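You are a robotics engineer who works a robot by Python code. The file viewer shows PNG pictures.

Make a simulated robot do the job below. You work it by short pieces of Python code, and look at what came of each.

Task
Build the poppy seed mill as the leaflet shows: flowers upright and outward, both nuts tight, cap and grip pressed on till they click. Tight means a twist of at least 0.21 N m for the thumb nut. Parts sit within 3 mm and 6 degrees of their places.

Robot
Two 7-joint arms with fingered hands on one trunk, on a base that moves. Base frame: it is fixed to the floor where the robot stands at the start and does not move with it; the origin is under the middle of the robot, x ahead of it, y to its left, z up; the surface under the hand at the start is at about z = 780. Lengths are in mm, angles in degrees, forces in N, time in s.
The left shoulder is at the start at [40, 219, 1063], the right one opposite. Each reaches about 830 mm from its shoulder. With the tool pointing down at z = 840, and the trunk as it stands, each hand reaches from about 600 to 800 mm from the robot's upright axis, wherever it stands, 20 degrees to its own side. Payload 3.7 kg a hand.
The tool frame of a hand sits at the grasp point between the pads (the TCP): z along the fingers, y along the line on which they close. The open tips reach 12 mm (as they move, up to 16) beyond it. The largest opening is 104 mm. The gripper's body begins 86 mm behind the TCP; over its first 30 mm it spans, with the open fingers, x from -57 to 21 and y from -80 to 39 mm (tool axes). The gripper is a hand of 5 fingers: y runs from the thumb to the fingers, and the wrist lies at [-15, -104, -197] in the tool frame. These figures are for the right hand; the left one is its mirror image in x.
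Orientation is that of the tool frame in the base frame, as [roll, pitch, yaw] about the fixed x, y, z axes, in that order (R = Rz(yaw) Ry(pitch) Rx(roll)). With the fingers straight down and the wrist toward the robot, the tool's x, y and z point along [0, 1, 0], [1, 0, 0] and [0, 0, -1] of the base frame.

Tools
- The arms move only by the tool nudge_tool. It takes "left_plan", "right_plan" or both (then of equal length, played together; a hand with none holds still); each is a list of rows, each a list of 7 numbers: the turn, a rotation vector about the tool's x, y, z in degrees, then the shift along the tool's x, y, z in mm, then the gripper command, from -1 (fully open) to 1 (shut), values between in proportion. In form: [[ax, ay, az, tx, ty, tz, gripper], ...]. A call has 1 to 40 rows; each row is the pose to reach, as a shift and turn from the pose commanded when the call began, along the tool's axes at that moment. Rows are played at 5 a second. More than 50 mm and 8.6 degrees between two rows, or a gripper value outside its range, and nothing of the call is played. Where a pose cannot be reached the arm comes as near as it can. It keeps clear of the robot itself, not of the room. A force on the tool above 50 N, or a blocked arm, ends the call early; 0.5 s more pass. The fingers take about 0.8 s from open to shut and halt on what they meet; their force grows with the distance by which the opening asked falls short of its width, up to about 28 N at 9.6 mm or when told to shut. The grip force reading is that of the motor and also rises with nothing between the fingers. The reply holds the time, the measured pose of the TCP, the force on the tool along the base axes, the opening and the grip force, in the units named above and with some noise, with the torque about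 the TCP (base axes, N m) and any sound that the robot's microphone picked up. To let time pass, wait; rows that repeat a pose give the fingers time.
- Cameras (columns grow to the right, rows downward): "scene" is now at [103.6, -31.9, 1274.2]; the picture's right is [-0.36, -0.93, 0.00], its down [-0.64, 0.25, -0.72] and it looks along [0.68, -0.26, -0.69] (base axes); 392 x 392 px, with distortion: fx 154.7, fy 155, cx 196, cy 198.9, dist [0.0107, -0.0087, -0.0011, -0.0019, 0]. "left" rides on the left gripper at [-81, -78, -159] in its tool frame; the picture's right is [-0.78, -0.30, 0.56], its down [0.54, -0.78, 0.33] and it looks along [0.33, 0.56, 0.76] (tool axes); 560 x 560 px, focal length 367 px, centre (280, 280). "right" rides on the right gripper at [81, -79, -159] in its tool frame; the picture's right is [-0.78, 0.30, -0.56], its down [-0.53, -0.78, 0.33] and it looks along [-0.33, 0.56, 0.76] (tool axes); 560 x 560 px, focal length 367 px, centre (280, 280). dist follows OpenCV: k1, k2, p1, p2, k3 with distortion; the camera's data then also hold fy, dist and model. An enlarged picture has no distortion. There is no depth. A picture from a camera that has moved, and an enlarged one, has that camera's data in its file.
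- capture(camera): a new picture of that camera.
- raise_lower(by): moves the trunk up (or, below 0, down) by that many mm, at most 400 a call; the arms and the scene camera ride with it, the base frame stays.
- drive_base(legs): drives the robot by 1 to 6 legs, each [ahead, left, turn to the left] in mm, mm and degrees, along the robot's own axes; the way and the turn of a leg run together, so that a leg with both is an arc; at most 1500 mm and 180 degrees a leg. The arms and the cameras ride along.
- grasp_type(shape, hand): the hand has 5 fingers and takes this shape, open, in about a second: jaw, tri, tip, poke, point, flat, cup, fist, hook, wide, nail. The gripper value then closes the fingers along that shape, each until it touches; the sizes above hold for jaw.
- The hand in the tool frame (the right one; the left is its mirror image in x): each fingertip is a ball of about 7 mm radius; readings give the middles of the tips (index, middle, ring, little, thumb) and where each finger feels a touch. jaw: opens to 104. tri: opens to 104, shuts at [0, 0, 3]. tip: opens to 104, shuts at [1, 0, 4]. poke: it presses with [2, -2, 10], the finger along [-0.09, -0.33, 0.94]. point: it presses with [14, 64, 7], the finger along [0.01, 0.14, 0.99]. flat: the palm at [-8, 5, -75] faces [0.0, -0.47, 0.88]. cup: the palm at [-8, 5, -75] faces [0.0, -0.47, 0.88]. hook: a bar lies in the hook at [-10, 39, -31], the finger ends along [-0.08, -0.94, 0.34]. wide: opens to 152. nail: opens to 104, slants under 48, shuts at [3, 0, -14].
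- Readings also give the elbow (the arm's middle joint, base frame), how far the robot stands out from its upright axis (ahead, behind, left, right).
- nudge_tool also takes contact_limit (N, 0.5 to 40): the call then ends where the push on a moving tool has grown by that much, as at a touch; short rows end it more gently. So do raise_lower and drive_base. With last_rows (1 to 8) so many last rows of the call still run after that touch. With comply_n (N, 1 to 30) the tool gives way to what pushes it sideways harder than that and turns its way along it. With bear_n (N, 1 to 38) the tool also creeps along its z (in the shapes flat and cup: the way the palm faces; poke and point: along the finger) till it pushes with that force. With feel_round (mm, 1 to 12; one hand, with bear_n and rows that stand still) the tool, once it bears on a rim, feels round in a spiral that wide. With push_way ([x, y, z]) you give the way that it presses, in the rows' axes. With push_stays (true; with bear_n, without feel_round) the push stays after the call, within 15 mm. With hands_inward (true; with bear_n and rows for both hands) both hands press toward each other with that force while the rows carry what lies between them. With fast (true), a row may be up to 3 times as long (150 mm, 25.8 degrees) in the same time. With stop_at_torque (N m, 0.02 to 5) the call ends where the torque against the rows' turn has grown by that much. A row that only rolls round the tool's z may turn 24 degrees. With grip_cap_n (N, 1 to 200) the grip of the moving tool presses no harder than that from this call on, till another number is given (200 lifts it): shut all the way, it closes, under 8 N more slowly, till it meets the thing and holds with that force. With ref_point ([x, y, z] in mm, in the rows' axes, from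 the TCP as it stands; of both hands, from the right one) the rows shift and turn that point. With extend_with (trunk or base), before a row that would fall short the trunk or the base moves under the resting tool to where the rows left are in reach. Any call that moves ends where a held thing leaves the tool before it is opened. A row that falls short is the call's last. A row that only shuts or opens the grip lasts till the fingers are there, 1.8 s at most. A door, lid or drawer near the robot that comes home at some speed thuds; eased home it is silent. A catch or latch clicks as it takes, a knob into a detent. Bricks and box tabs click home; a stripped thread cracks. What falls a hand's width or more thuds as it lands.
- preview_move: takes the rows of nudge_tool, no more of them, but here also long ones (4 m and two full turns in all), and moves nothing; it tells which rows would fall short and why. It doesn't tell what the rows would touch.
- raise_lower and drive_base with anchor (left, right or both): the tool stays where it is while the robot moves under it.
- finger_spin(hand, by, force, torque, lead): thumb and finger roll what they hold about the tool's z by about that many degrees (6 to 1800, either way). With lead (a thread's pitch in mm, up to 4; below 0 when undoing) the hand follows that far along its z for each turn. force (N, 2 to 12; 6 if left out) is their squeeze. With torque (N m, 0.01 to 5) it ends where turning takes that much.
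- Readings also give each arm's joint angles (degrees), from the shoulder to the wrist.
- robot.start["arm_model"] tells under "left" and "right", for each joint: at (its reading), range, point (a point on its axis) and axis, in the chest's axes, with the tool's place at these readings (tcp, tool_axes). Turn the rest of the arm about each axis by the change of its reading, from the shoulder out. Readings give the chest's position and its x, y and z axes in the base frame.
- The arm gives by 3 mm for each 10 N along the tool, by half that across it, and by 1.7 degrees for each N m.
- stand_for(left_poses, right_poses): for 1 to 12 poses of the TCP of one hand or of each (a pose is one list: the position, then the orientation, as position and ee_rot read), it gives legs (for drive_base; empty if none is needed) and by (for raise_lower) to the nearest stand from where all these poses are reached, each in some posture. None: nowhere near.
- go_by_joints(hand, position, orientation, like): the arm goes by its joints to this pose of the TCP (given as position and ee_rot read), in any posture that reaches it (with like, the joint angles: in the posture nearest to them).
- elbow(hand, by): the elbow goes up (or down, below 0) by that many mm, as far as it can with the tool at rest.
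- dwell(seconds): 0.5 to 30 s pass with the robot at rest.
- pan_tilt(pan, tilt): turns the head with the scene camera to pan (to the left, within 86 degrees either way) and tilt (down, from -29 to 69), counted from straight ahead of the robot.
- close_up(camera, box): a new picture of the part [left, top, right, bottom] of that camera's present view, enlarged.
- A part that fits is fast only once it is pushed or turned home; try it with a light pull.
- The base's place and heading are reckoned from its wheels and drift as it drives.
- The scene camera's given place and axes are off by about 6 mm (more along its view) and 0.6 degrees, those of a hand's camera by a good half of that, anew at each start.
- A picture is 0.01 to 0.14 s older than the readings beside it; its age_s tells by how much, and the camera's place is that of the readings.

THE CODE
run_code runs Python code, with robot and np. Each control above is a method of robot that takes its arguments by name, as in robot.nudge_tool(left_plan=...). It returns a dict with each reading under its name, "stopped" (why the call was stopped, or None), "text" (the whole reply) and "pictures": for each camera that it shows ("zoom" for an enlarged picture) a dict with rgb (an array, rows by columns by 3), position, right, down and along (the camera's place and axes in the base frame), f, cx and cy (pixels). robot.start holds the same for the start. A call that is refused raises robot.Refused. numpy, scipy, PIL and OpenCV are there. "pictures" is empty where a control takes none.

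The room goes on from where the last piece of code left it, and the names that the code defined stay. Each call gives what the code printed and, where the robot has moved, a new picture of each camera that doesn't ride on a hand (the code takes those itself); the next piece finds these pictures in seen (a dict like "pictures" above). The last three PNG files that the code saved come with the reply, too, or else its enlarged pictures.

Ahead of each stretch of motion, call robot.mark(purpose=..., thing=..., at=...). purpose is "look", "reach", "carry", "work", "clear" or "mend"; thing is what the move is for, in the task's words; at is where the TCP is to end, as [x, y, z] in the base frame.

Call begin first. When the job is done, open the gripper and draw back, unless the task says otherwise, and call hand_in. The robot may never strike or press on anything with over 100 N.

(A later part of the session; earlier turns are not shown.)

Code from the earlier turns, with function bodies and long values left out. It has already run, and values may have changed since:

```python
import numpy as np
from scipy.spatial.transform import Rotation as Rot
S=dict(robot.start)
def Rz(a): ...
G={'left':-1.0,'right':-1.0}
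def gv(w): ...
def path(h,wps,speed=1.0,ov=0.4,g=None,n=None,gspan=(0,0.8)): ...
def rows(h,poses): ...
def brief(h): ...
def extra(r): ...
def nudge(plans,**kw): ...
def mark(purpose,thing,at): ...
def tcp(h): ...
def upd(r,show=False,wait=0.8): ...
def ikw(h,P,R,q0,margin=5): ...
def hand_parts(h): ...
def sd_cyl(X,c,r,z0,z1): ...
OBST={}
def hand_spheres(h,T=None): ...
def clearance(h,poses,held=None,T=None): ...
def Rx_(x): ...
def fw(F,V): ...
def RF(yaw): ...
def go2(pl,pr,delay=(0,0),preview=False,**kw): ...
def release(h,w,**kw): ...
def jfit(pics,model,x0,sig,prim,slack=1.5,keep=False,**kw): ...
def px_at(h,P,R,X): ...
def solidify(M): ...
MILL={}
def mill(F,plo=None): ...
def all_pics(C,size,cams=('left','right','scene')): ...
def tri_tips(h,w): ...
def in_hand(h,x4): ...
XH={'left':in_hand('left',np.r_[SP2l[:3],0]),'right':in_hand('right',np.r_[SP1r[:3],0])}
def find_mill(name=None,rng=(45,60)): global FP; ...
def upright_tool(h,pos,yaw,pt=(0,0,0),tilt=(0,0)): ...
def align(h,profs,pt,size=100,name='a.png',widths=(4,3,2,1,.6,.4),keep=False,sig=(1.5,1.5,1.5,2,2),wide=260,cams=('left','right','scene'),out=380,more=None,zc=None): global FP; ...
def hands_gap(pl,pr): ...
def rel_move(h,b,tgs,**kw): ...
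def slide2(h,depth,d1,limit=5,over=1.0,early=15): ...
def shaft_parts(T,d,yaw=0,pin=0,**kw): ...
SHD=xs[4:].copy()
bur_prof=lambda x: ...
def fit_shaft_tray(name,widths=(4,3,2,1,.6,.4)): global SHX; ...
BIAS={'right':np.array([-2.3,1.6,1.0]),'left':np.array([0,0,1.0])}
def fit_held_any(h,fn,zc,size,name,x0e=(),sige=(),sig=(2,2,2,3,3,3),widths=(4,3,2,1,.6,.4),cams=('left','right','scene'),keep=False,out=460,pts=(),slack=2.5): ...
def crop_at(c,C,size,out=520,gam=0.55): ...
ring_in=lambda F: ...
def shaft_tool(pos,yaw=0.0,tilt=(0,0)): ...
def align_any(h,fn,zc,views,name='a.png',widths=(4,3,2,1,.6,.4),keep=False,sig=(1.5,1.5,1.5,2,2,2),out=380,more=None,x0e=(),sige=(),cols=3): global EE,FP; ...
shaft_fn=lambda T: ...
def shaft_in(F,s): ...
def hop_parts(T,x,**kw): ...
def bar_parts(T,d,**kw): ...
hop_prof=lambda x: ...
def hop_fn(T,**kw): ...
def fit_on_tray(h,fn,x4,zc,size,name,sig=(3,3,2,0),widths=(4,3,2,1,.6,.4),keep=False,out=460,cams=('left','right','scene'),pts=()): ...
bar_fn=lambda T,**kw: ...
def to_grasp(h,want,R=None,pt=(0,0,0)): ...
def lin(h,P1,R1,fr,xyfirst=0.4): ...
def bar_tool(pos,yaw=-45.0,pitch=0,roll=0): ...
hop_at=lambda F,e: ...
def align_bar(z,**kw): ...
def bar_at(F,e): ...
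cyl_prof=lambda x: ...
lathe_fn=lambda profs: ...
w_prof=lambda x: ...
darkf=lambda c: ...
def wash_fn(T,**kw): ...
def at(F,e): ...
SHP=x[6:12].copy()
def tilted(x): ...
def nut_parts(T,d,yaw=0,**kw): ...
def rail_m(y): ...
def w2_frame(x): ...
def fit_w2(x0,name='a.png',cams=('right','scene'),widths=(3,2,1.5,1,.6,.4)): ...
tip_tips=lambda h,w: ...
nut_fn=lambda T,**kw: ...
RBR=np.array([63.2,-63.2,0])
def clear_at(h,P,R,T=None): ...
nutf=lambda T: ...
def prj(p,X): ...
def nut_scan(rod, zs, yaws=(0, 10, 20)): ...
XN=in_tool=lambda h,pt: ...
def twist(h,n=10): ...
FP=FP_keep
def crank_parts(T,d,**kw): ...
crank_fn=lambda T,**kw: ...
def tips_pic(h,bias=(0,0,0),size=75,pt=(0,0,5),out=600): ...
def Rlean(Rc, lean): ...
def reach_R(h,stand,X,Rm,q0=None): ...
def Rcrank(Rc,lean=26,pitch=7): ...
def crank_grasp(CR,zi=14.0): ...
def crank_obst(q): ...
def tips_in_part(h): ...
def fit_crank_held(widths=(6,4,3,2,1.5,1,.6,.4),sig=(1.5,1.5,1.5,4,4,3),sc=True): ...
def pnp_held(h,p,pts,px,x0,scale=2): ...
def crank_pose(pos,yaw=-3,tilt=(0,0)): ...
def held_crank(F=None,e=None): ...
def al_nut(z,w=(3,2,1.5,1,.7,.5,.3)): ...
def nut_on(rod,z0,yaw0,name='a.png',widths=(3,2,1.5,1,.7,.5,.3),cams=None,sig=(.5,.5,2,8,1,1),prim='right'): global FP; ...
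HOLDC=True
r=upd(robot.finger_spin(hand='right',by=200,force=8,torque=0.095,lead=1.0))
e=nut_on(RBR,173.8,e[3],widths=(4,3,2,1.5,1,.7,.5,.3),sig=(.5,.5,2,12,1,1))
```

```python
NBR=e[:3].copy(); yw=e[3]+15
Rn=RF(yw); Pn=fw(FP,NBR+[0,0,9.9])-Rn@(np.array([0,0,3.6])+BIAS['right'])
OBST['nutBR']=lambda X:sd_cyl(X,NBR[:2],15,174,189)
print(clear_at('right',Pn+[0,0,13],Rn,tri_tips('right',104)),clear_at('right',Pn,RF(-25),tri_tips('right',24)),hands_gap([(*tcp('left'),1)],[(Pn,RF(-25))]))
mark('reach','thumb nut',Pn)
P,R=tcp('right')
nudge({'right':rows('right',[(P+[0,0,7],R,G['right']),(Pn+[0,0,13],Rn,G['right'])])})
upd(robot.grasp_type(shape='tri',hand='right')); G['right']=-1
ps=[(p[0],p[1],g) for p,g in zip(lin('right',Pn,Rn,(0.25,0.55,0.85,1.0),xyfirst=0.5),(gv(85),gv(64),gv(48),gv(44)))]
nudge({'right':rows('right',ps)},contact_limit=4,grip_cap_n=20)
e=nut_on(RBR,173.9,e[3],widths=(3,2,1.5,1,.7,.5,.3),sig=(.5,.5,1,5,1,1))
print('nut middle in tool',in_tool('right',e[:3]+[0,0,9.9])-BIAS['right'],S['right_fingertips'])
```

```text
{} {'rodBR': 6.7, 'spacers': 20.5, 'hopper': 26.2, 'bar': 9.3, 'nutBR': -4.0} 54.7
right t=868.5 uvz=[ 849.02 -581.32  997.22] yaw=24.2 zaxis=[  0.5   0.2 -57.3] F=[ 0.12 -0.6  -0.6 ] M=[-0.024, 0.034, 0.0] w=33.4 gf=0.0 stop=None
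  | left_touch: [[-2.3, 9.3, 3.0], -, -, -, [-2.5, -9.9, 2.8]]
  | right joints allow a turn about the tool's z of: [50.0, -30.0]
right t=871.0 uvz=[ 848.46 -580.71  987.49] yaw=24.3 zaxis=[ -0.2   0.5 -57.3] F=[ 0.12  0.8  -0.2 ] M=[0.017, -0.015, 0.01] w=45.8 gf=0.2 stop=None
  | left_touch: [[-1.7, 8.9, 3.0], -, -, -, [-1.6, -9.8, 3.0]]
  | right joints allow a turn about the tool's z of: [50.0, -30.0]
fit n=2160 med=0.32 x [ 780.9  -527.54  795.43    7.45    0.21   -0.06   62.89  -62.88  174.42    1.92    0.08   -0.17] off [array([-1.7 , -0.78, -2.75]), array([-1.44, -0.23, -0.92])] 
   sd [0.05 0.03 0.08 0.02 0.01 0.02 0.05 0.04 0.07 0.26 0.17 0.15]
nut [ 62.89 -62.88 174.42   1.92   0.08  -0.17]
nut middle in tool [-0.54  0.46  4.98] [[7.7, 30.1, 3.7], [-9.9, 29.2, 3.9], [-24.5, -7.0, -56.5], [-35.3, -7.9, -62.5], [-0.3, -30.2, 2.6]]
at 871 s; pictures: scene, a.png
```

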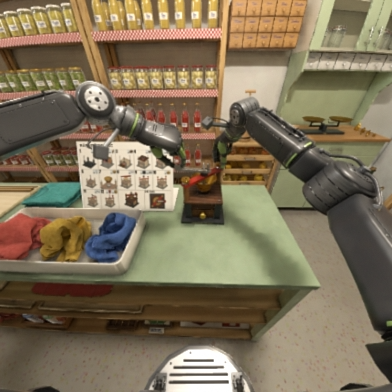

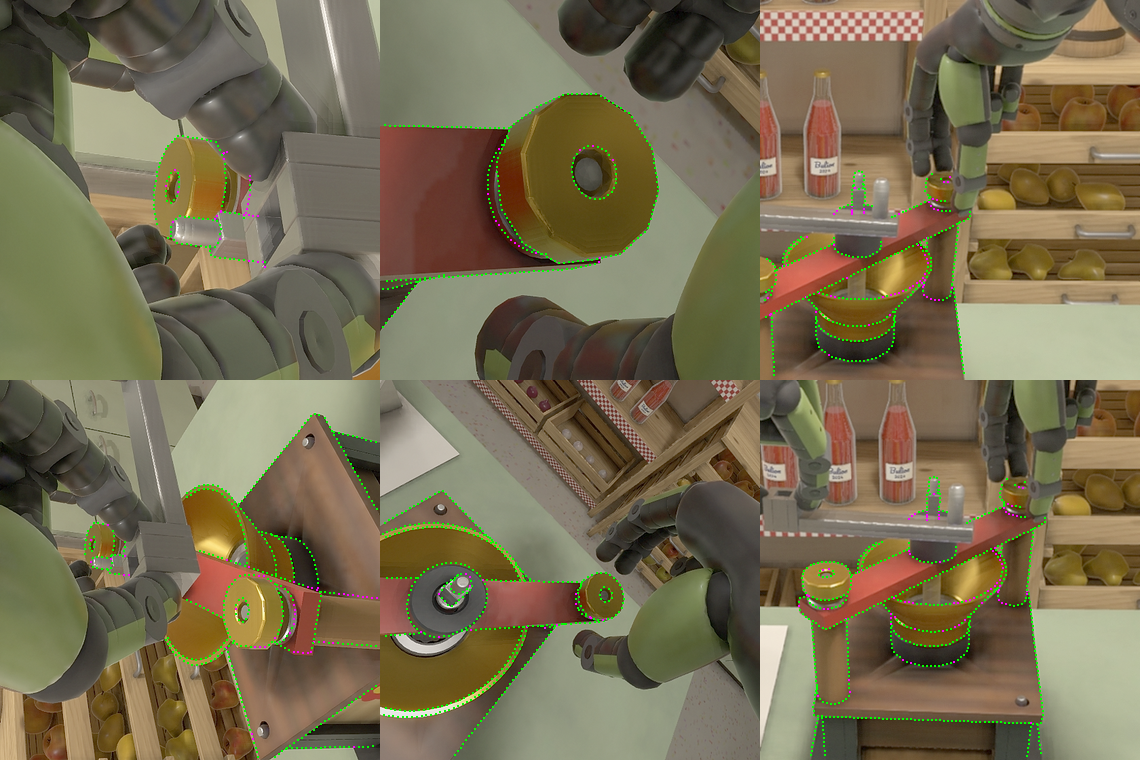

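```python
mark('work','thumb nut',tcp('right')[0])
nudge({'right':[[0,0,0,0,0,1.2,gv(36)],[0,0,0,0,0,1.2,1.0],[0,0,0,0,0,1.2,1.0]]},grip_cap_n=20); T=np.array(S['right_fingertips']); print(T.tolist())
ok=abs(T[4,0])<3 and abs(T[0,0]+T[1,0])<6 and 16<S['right_grip_width']<24
if ok:
    rw=[[0,0,2.0*k,0,0,0,1.0] for k in range(1,14)]
    r=nudge({'right':rw},stop_at_torque=0.3,contact_limit=7); print(S['right_fingertips'])
e=nut_on(RBR,174,e[3]-(10 if ok else 0),widths=(3,2,1.5,1,.7,.5,.3),sig=(.5,.5,1,8,1,1))
print('nut middle in tool',in_tool('right',e[:3]+[0,0,9.9])-BIAS['right'])
```

```text
right t=872.9 uvz=[ 848.06 -580.4   987.14] yaw=24.2 zaxis=[ -0.1   0.6 -57.3] F=[ 0.33  3.02 -0.7 ] M=[0.045, -0.004, -0.08] w=18.6 gf=19.6 stop=None
  | left_mean force: [0.09, 0.45, -1.67]
  | left_touch: [[-0.4, 8.7, 2.6], -, -, -, [-1.5, -10.5, 2.9]]
  | right_mean force: [0.45, 0.81, 0.12]
  | right_touch: [[7.5, 12.7, 4.3], [-7.5, 13.4, 3.7], -, -, [-1.6, -14.3, 3.1]]
  | right joints allow a turn about the tool's z of: [50.0, -30.0]
[[9.3, 16.5, 3.6], [-8.5, 17.8, 4.1], [-24.5, -6.4, -62.8], [-36.1, -7.7, -67.7], [0.8, -18.2, 3.3]]
right t=876.2 uvz=[ 846.57 -578.29  985.92] yaw=3.0 zaxis=[  0.1   0.1 -57.3] F=[1.86 3.51 1.1 ] M=[-0.008, -0.035, 0.2] w=18.2 gf=19.5 stop=stopped in row 12 (right hand): the force on the tool changed by as much as was asked; the commanded pose now lies on the row's line, as far along as the tool got
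  | left_touch: [[0.0, 7.3, 2.9], -, -, -, [0.0, -9.8, 3.2]]
  | right_touch: [[6.3, 10.8, 3.6], [-6.7, 15.3, 4.7], -, -, [0.6, -11.9, 3.0]]
  | right joints allow a turn about the tool's z of: [30.0, -60.0]
  | stopped in row 12 (right hand): the force on the tool changed by as much as was asked; the commanded pose now lies on the row's line, as far along as the tool got
[[8.6, 15.0, 4.1], [-8.1, 19.0, 4.1], [-25.5, -3.8, -65.9], [-36.9, -4.9, -70.2], [0.4, -16.8, 3.6]]
fit n=1861 med=0.31 x [ 778.75 -528.73  794.43    7.12    0.11   -0.17   63.74  -62.83  174.17   -0.4    -0.3     0.12] off [array([-0.09, -0.32, -0.07]), array([ 1.36,  0.93, -0.46])] 
   sd [0.06 0.05 0.13 0.02 0.02 0.02 0.07 0.07 0.09 0.41 0.21 0.3 ]
nut [ 63.74 -62.83 174.17  -0.4   -0.3    0.12]
nut middle in tool [-3.27  1.06  4.44]
at 876 s; pictures: scene, a.png
```

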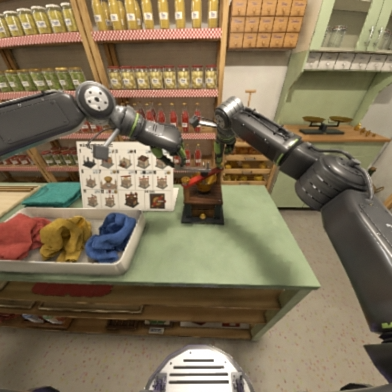

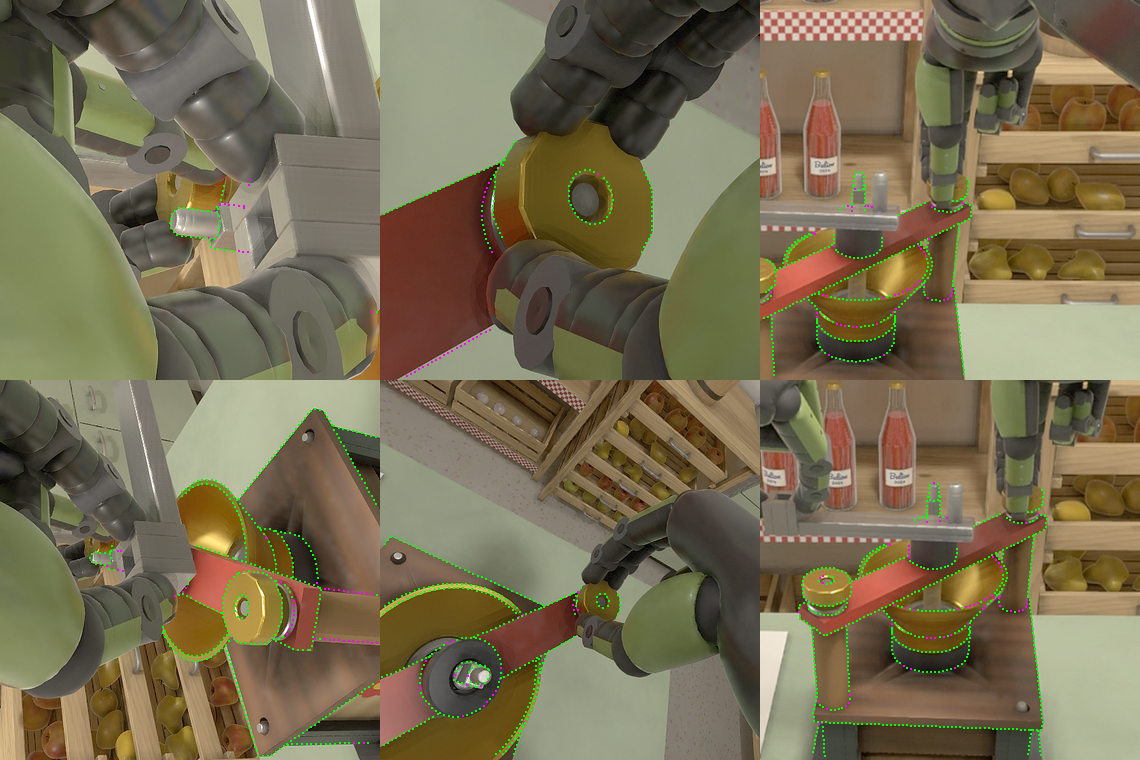

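```python
rw=[[0,0,1.0,-1.5,0.3,0.3,1.0],[0,0,2.0,-3.0,0.6,0.6,1.0]]
r=nudge({'right':rw},contact_limit=10); print(S['right_fingertips'])
e=nut_on(RBR,174,e[3]-3,widths=(3,2,1.5,1,.7,.5,.3),sig=(.3,.3,.5,8,.5,.5))
print('nut middle in tool',in_tool('right',e[:3]+[0,0,9.9])-BIAS['right'])
```

```text
right t=877.1 uvz=[ 847.99 -579.64  985.94] yaw=1.3 zaxis=[  0.1   0.4 -57.3] F=[0.35 6.57 0.3 ] M=[0.033, -0.03, 0.21] w=18.1 gf=20.1 stop=None
  | left_touch: [[0.0, 8.5, 3.1], -, -, -, [-1.3, -9.2, 3.0]]
  | right_touch: [[5.9, 11.1, 4.5], [-8.0, 14.2, 4.3], -, -, [1.9, -12.8, 3.7]]
  | right joints allow a turn about the tool's z of: [30.0, -60.0]
[[8.6, 15.0, 4.1], [-8.1, 19.0, 4.1], [-25.5, -3.8, -65.9], [-36.9, -4.9, -70.2], [1.9, -16.9, 3.0]]
fit n=1868 med=0.33 x [ 780.08 -529.94  792.87    7.17    0.12   -0.24   63.51  -62.8   175.22   -3.16   -0.44    0.1 ] off [array([-0.94,  2.13,  1.26]), array([0.19, 2.12, 1.12])] 
   sd [0.05 0.05 0.14 0.02 0.02 0.02 0.08 0.09 0.16 0.42 0.21 0.27]
nut [ 63.51 -62.8  175.22  -3.16  -0.44   0.1 ]
nut middle in tool [-3.05  0.81  4.89]
at 877 s; pictures: scene, a.png
```

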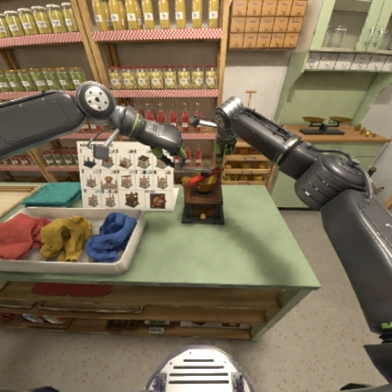

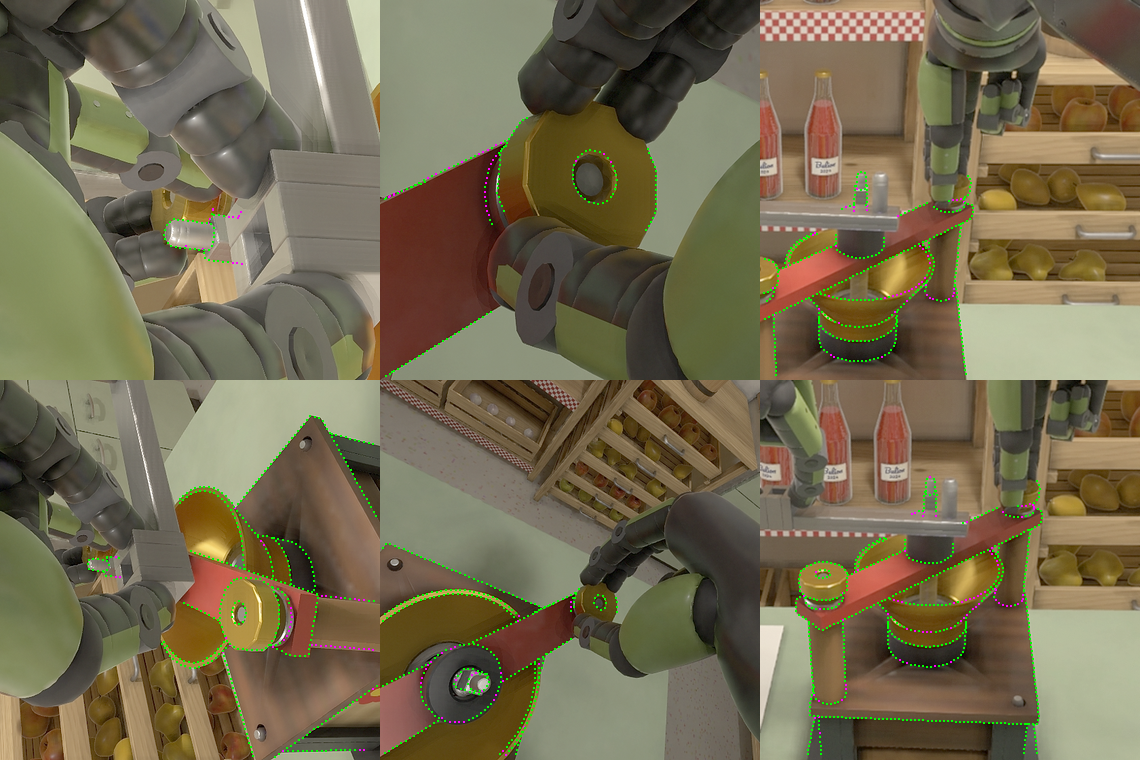

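```python
rw=[[0,0,1.5*k,min(1.6,0.55*k),0,0,1.0] for k in range(1,11)]
r=nudge({'right':rw},stop_at_torque=0.1,contact_limit=9,ref_point=[-3.5,1,0]); print(S['right_fingertips'])
e=nut_on(RBR,174,e[3]-7,widths=(3,2,1.5,1,.7,.5,.3),sig=(.3,.3,.3,8,.5,.5))
print('nut middle in tool',in_tool('right',e[:3]+[0,0,9.9])-BIAS['right'])
```

```text
right t=879.9 uvz=[ 848.19 -576.69  984.74] yaw=-13.4 zaxis=[  0.1   0.5 -57.3] F=[4.93 6.09 1.2 ] M=[0.007, -0.073, 0.32] w=17.6 gf=19.9 stop=None
  | left_touch: [[-1.0, 8.2, 3.3], -, -, -, [-0.5, -9.9, 3.6]]
  | right_touch: [[5.5, 10.8, 3.9], [-8.6, 15.4, 4.8], -, -, [-0.4, -12.4, 3.1]]
  | right joints allow a turn about the tool's z of: [20.0, -70.0]
[[8.6, 15.0, 4.1], [-7.8, 19.8, 4.4], [-25.5, -3.8, -65.9], [-36.9, -4.9, -70.2], [-0.1, -17.8, 2.7]]
fit n=1868 med=0.26 x [ 778.53 -529.13  793.79    7.26    0.      0.05   63.36  -62.88  173.86  -10.86    0.1    -0.36] off [array([0.42, 1.45, 0.1 ]), array([1.23, 1.07, 0.3 ])] 
   sd [0.04 0.06 0.15 0.02 0.02 0.02 0.05 0.08 0.12 0.41 0.18 0.27]
nut [ 63.36 -62.88 173.86 -10.86   0.1   -0.36]
nut middle in tool [-4.39  1.16  4.28]
at 880 s; pictures: scene, a.png
```

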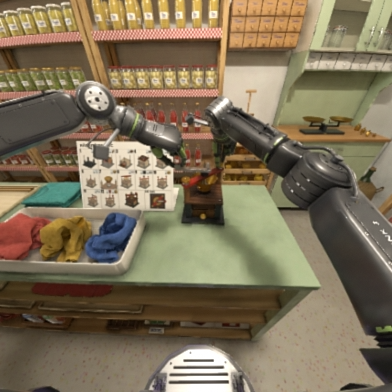

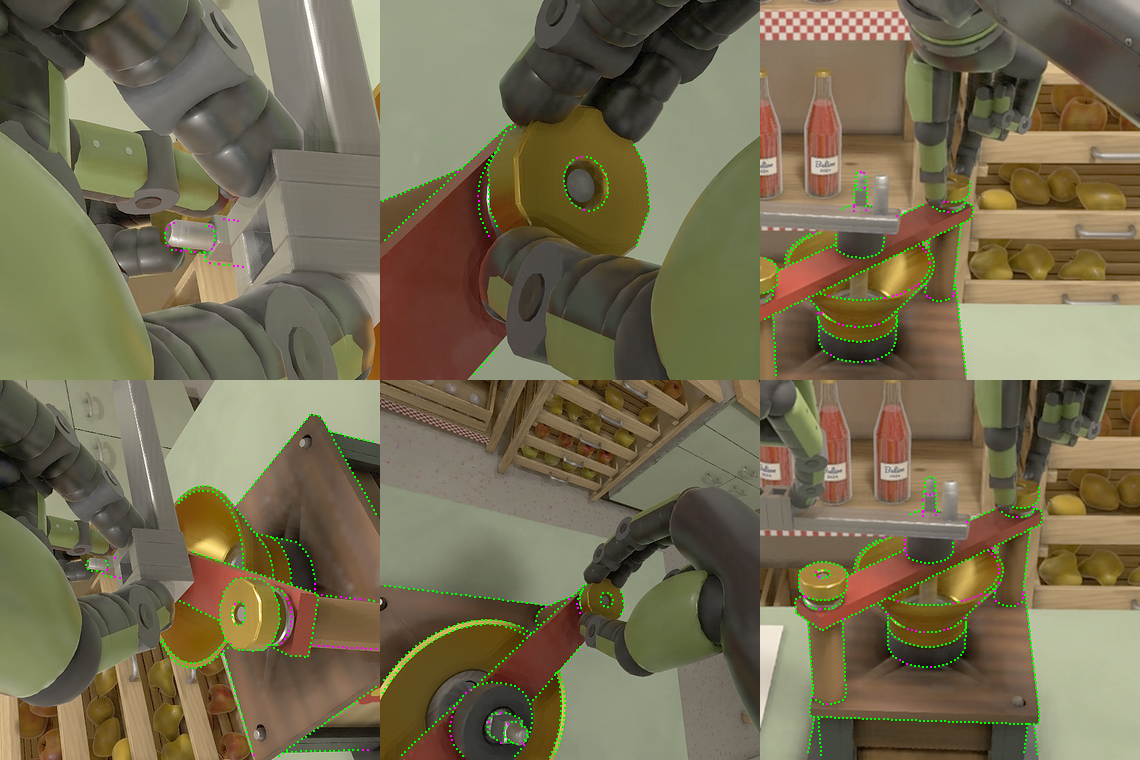

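```python
release('right',48,thing='thumb nut')
e=nut_on(RBR,174,e[3],widths=(4,3,2,1.5,1,.7,.5,.3),sig=(.5,.5,.5,5,1,1))
NUTBR=e.copy()
MILL['nutBR']=lambda F:nut_fn(lambda V:fw(F,np.array(V,float)@Rz(NUTBR[3]).T+NUTBR[:3]),w=0.5)
fit_crank_held(widths=(4,3,2,1.5,1,.6,.4),sig=(.7,.7,.7,1.5,3,1.5),sc=False)
print(SHP,SHD)
```

```text
right t=882.7 uvz=[ 848.   -576.06  986.84] yaw=-12.4 zaxis=[  0.3   0.3 -57.3] F=[-0.35  0.62 -0.7 ] M=[-0.026, 0.011, 0.02] w=47.8 gf=0.1 stop=None
  | left_mean force: [-0.05, 0.05, -1.47]
  | left_touch: [[-0.1, 8.2, 3.1], -, -, -, [-0.9, -10.1, 4.1]]
  | right_mean force: [0.64, -0.05, 0.36]
  | right joints allow a turn about the tool's z of: [10.0, -70.0]
fit n=1999 med=0.28 x [ 778.79 -528.24  796.36    7.31    0.14   -0.03   63.34  -62.72  174.06  -10.46    0.15   -0.41] off [array([-0.21, -1.4 , -1.81]), array([ 0.92,  0.35, -2.05])] 
   sd [0.05 0.05 0.1  0.02 0.02 0.02 0.03 0.05 0.07 0.24 0.16 0.19]
nut [ 63.34 -62.72 174.06 -10.46   0.15  -0.41]
fit n=453 med=0.56 x [ 1.56 -0.35 -0.28 -1.5  -1.65 -0.9 ] off [] 
   sd [0.07 0.08 0.15 0.03 0.09 0.04]
left in hand [-7.88 -3.78 17.56] axis in tool (deg) [30.68  9.25] in room [4.52 1.35] yaw 2.4
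[[ -1.11 -13.85  16.74]
 [ -1.63  14.2   14.13]]
[ 0.12 -0.44 92.49 -0.02 -0.11 -3.61] [ 14.78   7.36  28.21   5.99 100.46   7.7  120.41   3.04 130.4 ]
at 883 s; pictures: scene, a.png, c.png
```

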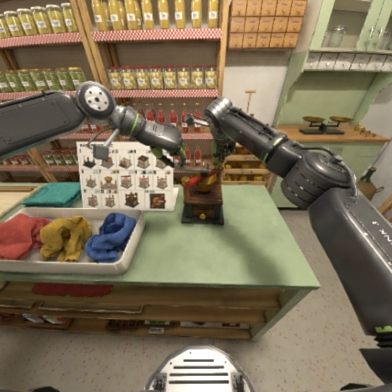

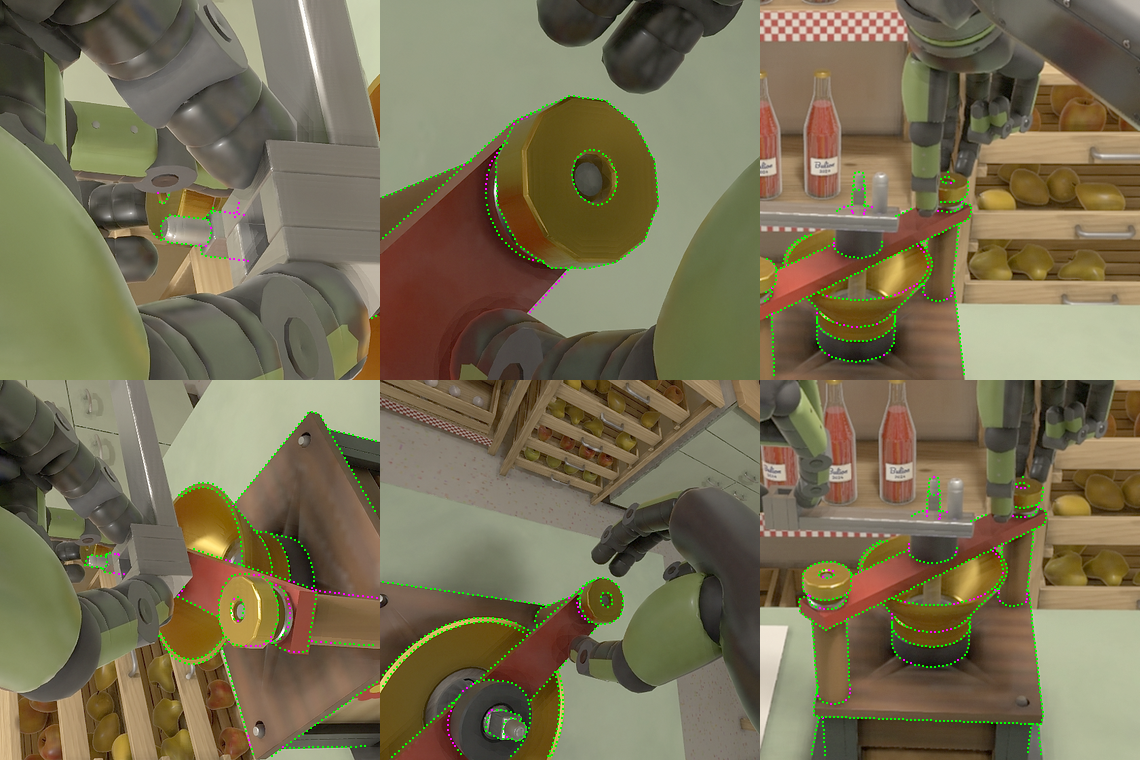

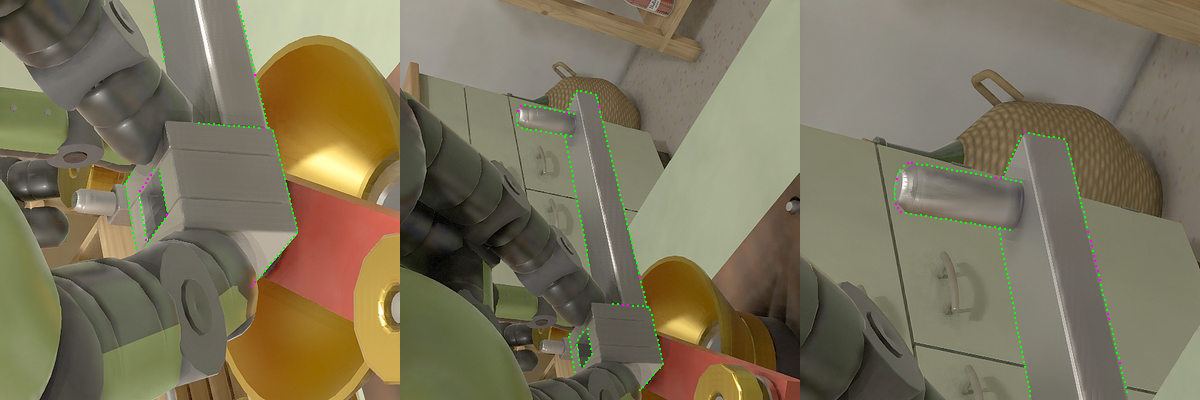

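```python
HP=hand_parts('left')+hand_parts('right'); HC=held_crank(); sh=MILL.pop('shaft')
pics=all_pics(fw(FP,[0,0,207]),45,('left','right'))+all_pics(fw(FP,[0,0,150]),230)
x=jfit(pics,lambda x:solidify(mill(x[:6])+shaft_in(x[:6],x[6:])+[dict(m) for m in HC]+HP),np.r_[FP,SHP],np.r_[2,2,2,.3,.15,.15,.4,.4,.3,.3,.3,4],'right',slack=3,name='a.png',widths=(2,1.5,1,.7,.5,.3),size=500,cols=3)
MILL['shaft']=sh
```

```text
fit n=1708 med=0.31 x [ 779.13 -529.28  794.36    7.2    -0.13    0.06   -1.15   -1.35   92.99   -0.24    0.1    -0.63] off [array([-0.22, -0.37, -0.17]), array([ 0.71,  1.2 , -0.35])] 
   sd [0.04 0.04 0.09 0.02 0.02 0.02 0.11 0.17 0.05 0.08 0.05 0.34]
at 883 s; pictures: a.png
```

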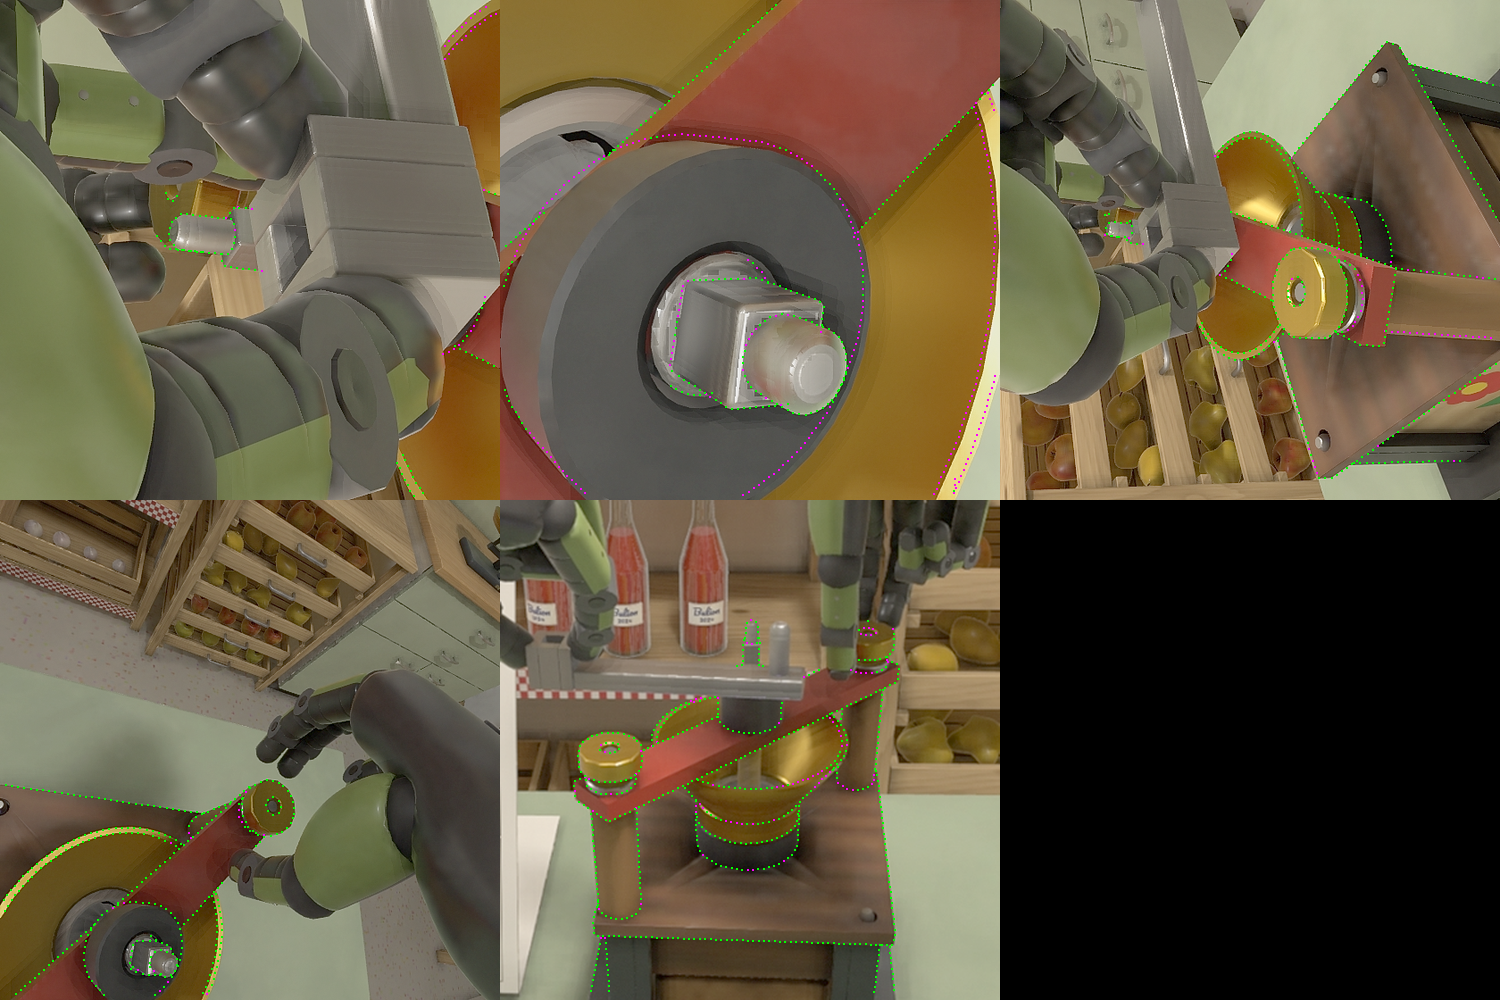

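```python
P,R=tcp('right'); Po,Ro=fw(FP,(-115,-185,235)),RF(46)
pr=path('right',[(P+[0,0,60],R,0.7,0.4),(Po,Ro,0.9,0.45)])
Ph,Rh=crank_pose((0,-0.4,231),-2)
pl=path('left',[(Ph+[0,0,14],Rh,0.5,0.5),(Ph,Rh,0.5,0.6)])
d=9; Pl0,Rl0=tcp('left'); pld=[(Pl0,Rl0,1)]*d+pl
held=np.array([[x_,y_,z_] for x_ in (-8,8) for y_ in np.arange(-100,10,9.9) for z_ in (0,8)]+[[0,-90,28]],float)@Rx_(XH['left']).T+XH['left'][:3]
print(len(pl),len(pr),hands_gap(pld,pr)); clearance('right',pr); clearance('left',pl,held=held)
hr=hand_spheres('right'); best=1e9
for i in range(max(len(pld),len(pr))):
    a,b_=pld[min(i,len(pld)-1)],pr[min(i,len(pr)-1)]; best=min(best,(np.linalg.norm((held@a[1].T+a[0])[:,None]-(hr[:,:3]@b_[1].T+b_[0])[None],axis=2)-hr[:,3]).min())
print('crank to right hand',best); print(px_at('right',Po,Ro,fw(FP,[[0,0,223],[0,-90,240]])))
go2(pl,pr,delay=(d,0),preview=True); print(ikw('left',*crank_pose((0,0,193),-2),S['left_joint angles'])[:2],ikw('left',Ph+[0,0,14],Rh,S['left_joint angles'])[:2])
```

```text
11 17 56.5
clearance {('hand', 'rodBR'): (17.4, 1), ('hand', 'spacers'): (27.6, 1), ('hand', 'shaft'): (22.7, 1), ('hand', 'hopper'): (25.2, 1), ('hand', 'bar'): (13.1, 1), ('hand', 'collar'): (24.7, 1), ('hand', 'nutBR'): (6.4, 1)}
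clearance {('part', 'shaft'): (7.2, 11), ('hand', 'shaft'): (15.6, 11), ('part', 'collar'): (38.4, 11)}
crank to right hand 69.6796094306609
[[307.  94. 295.]
 [363. 182. 266.]]
20 every row is in reach
(array([107.97,  20.13, -99.61,  67.4 , 129.28, -41.66, -68.28]), np.float64(4.523185632713073e-13)) (array([112.1 ,  17.99, -97.7 ,  62.05, 131.51, -47.75, -68.06]), np.float64(2.295545292548509e-13))
at 883 s; pictures: scene
```

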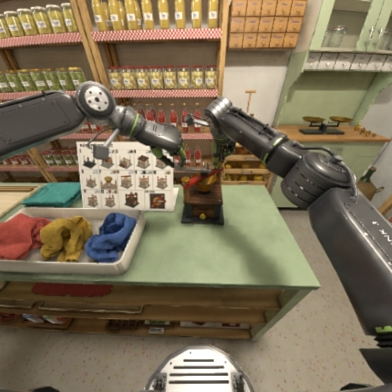

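```python
mark('carry','crank',Ph)
go2(pl,pr,delay=(d,0)); HOLDC=False
fit_crank_held(widths=(4,3,2,1.5,1,.6,.4),sig=(.7,.7,.7,1.5,3,1.5),sc=False)
def al_crank(z,w=(3,2,1.5,1,.7,.5,.3),sig=(.7,.7,.7,1.5,1.5,1.5),sigs=(.4,.4,.3,.15,.15,1.5)):
    sh=MILL.pop('shaft')
    try: b=align_any('left',crank_fn,(0,0,12),[(np.array([0,0,z]),65,None),(np.array([0,-25,z-45]),220,None)],sig=sig,widths=w,more=lambda F,e:shaft_in(F,e),x0e=SHP,sige=sigs,out=440)
    finally: MILL['shaft']=sh
    tip=EE[:3]+Rot.from_rotvec(np.radians([EE[3],EE[4],0])).as_matrix()@[0,0,120]; print('shaft at the square top',np.round(tip,2),'hub off',np.round(b[:2]-tip[:2],2)); return b,tip
b,tip=al_crank(226,(4,3,2,1.5,1,.7,.5,.3))
```

```text
left t=887.7 uvz=[ 777.47 -530.21 1044.19] yaw=-85.1 zaxis=[ 31.6  -4.9 -47.6] F=[-0.14 -0.48 -1.4 ] M=[0.063, 0.003, -0.01] w=13.6 gf=15.8 stop=None
right t=887.7 uvz=[ 685.24 -725.97 1028.45] yaw=51.3 zaxis=[ -0.1   0.5 -57.3] F=[ 0.19  0.07 -0.6 ] M=[-0.009, -0.004, 0.02] w=47.8 gf=0.0 stop=None
  | left_touch: [[0.1, 8.1, 2.7], -, -, -, [-1.4, -9.5, 2.4]]
  | left joints allow a turn about the tool's z of: [40.0, -40.0]
  | right joints allow a turn about the tool's z of: [170.0, -90.0]
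fit n=456 med=0.52 x [ 0.23  0.25  0.49  0.16  0.3  -0.33] off [] 
   sd [0.07 0.08 0.15 0.03 0.09 0.05]
left in hand [-7.7  -3.56 18.02] axis in tool (deg) [30.92  9.4 ] in room [ 0.36 -0.39] yaw 4.9
[[ -1.51 -13.55  17.02]
 [ -2.18  14.49  14.33]]
fit n=3155 med=0.30 x [ 779.64 -528.11  793.23    7.27    0.12    0.11    0.18    0.26    0.4     0.09   -0.08    0.07   -0.45   -0.87   92.59   -0.03   -0.11   -2.42] off [array([1.78, 2.87, 1.11]), array([-0.46,  0.2 ,  1.17])] 
   sd [0.07 0.05 0.06 0.01 0.02 0.02 0.04 0.04 0.08 0.04 0.09 0.06 0.15 0.13 0.03 0.06 0.08 0.6 ]
left origin [  0.99  -1.44 231.15] lean deg [ 0.12 -0.4 ] yaw -2.34 extra [-0.45 -0.87 92.59 -0.03 -0.11 -2.42]
shaft at the square top [ -0.67  -0.81 212.59] hub off [ 1.66 -0.62]
at 888 s; pictures: scene, c.png, a.png
```

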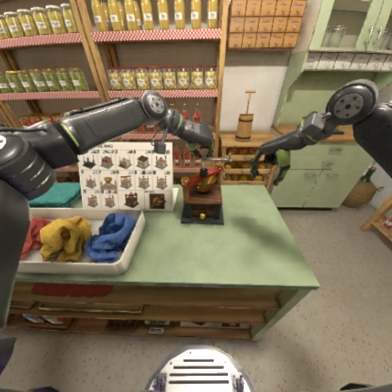

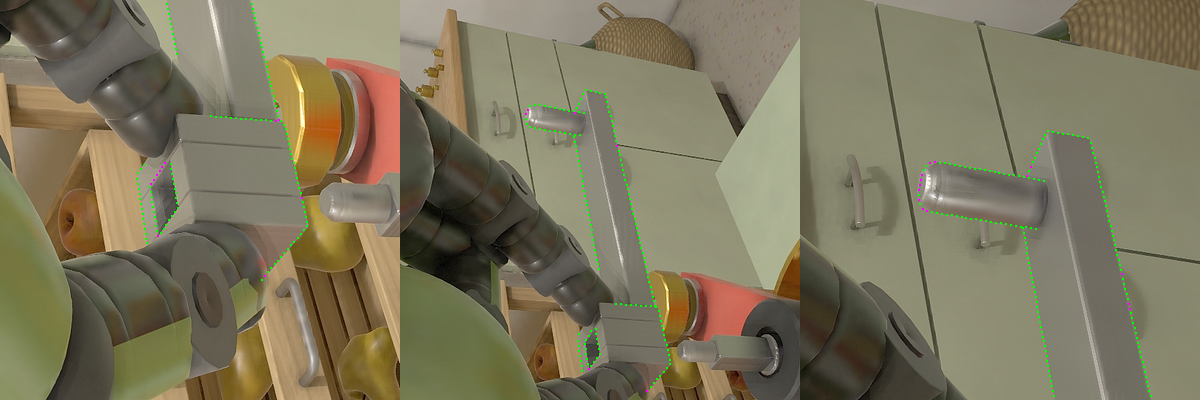

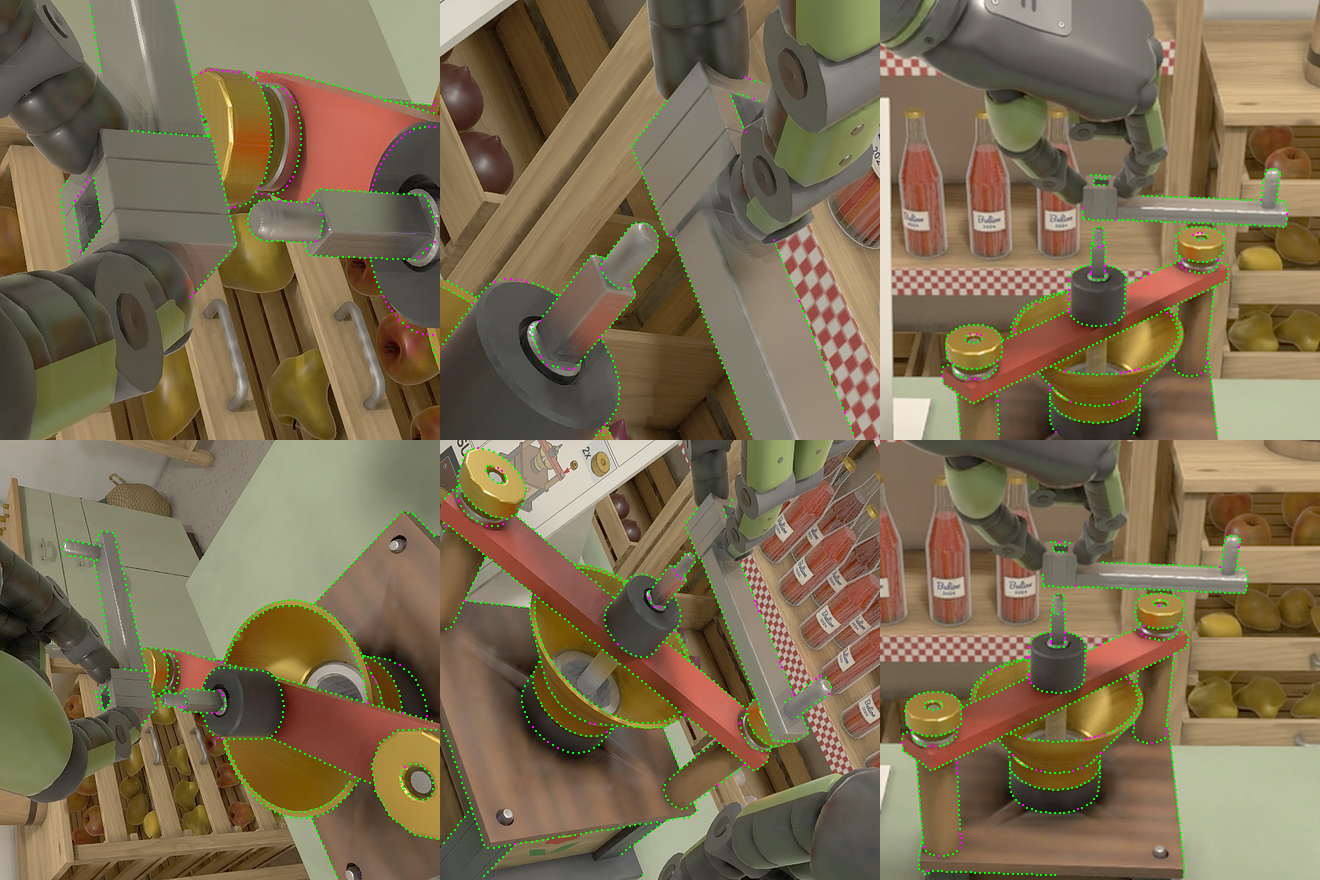

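```python
SHP=EE.copy(); t=np.array([tip[0]+0.3,tip[1]-0.1,0])
mark('carry','crank',tcp('left')[0]-[0,0,38])
rel_move('left',b,[t+[0,0,z] for z in (228,225,221.5,218,215.5)],contact_limit=2)
b,tip=al_crank(218,(3,2,1.5,1,.7,.5,.3))
```

```text
left t=889.1 uvz=[ 775.82 -529.24 1029.87] yaw=-85.1 zaxis=[ 31.5  -4.9 -47.6] F=[-0.54 -0.53 -1.5 ] M=[0.0, 0.0, -0.01] w=13.6 gf=16.1 stop=None
  | left_touch: [[-0.1, 8.3, 3.2], -, -, -, [-1.1, -10.4, 3.4]]
  | left joints allow a turn about the tool's z of: [40.0, -40.0]
fit n=3158 med=0.28 x [ 779.01 -529.08  793.25    7.24    0.03    0.04    0.      0.2     0.22   -0.02   -0.04   -0.     -0.39   -0.86   92.42   -0.1    -0.05   -1.39] off [array([2.35, 2.72, 1.47]), array([1.46, 1.23, 0.38])] 
   sd [0.07 0.05 0.05 0.01 0.02 0.02 0.04 0.04 0.08 0.05 0.09 0.07 0.2  0.18 0.04 0.09 0.1  0.63]
left origin [  0.49   0.1  216.64] lean deg [ 0.22 -0.42] yaw -2.35 extra [-0.39 -0.86 92.42 -0.1  -0.05 -1.39]
shaft at the square top [ -0.49  -0.64 212.42] hub off [0.98 0.74]
at 889 s; pictures: scene, a.png
```

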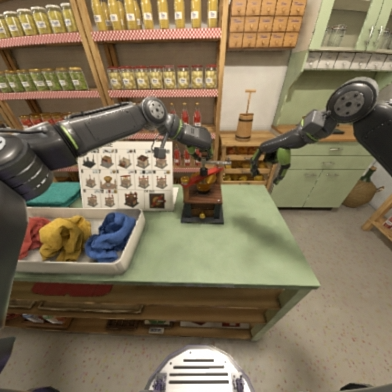

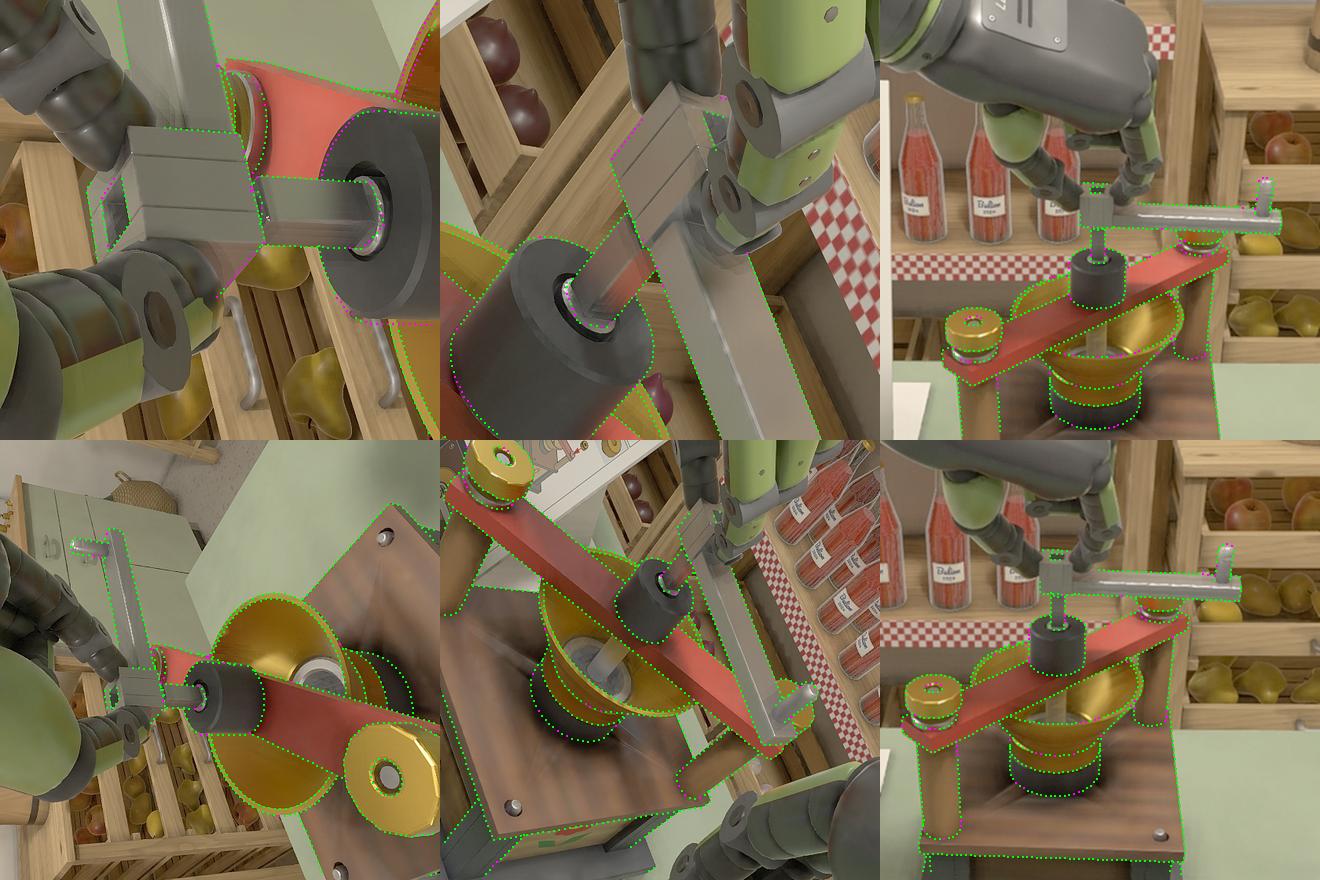

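```python
t=np.array([tip[0]+0.2,tip[1]+0.15,0])
rel_move('left',b,[t+[0,0,z] for z in (215.5,214,212.5,211,209)],contact_limit=2)
b,tip=al_crank(212,(3,2,1.5,1,.7,.5,.3))
```

```text
left t=890.5 uvz=[ 773.94 -530.1  1022.49] yaw=-85.2 zaxis=[ 31.5  -4.9 -47.6] F=[ 1.28  0.28 -0.5 ] M=[0.063, 0.003, 0.0] w=13.6 gf=15.4 stop=None
  | left_touch: [[-0.1, 8.4, 2.8], -, -, -, [-0.1, -10.7, 3.6]]
  | left joints allow a turn about the tool's z of: [50.0, -40.0]
fit n=3109 med=0.29 x [ 779.5  -528.04  793.67    7.2     0.06   -0.06    0.45    0.14    0.35    0.6    -2.15   -0.49   -0.98   -0.83   92.07   -0.02   -0.19   -1.63] off [array([2.09, 1.82, 0.93]), array([ 1.59,  0.27, -0.34])] 
   sd [0.07 0.05 0.05 0.01 0.02 0.02 0.04 0.05 0.09 0.04 0.11 0.06 0.22 0.21 0.05 0.11 0.12 0.67]
left origin [ -0.86  -1.46 208.83] lean deg [-1.86 -0.94] yaw -2.86 extra [-0.98 -0.83 92.07 -0.02 -0.19 -1.63]
shaft at the square top [ -1.38  -0.78 212.06] hub off [ 0.51 -0.68]
at 891 s; pictures: scene, a.png
```

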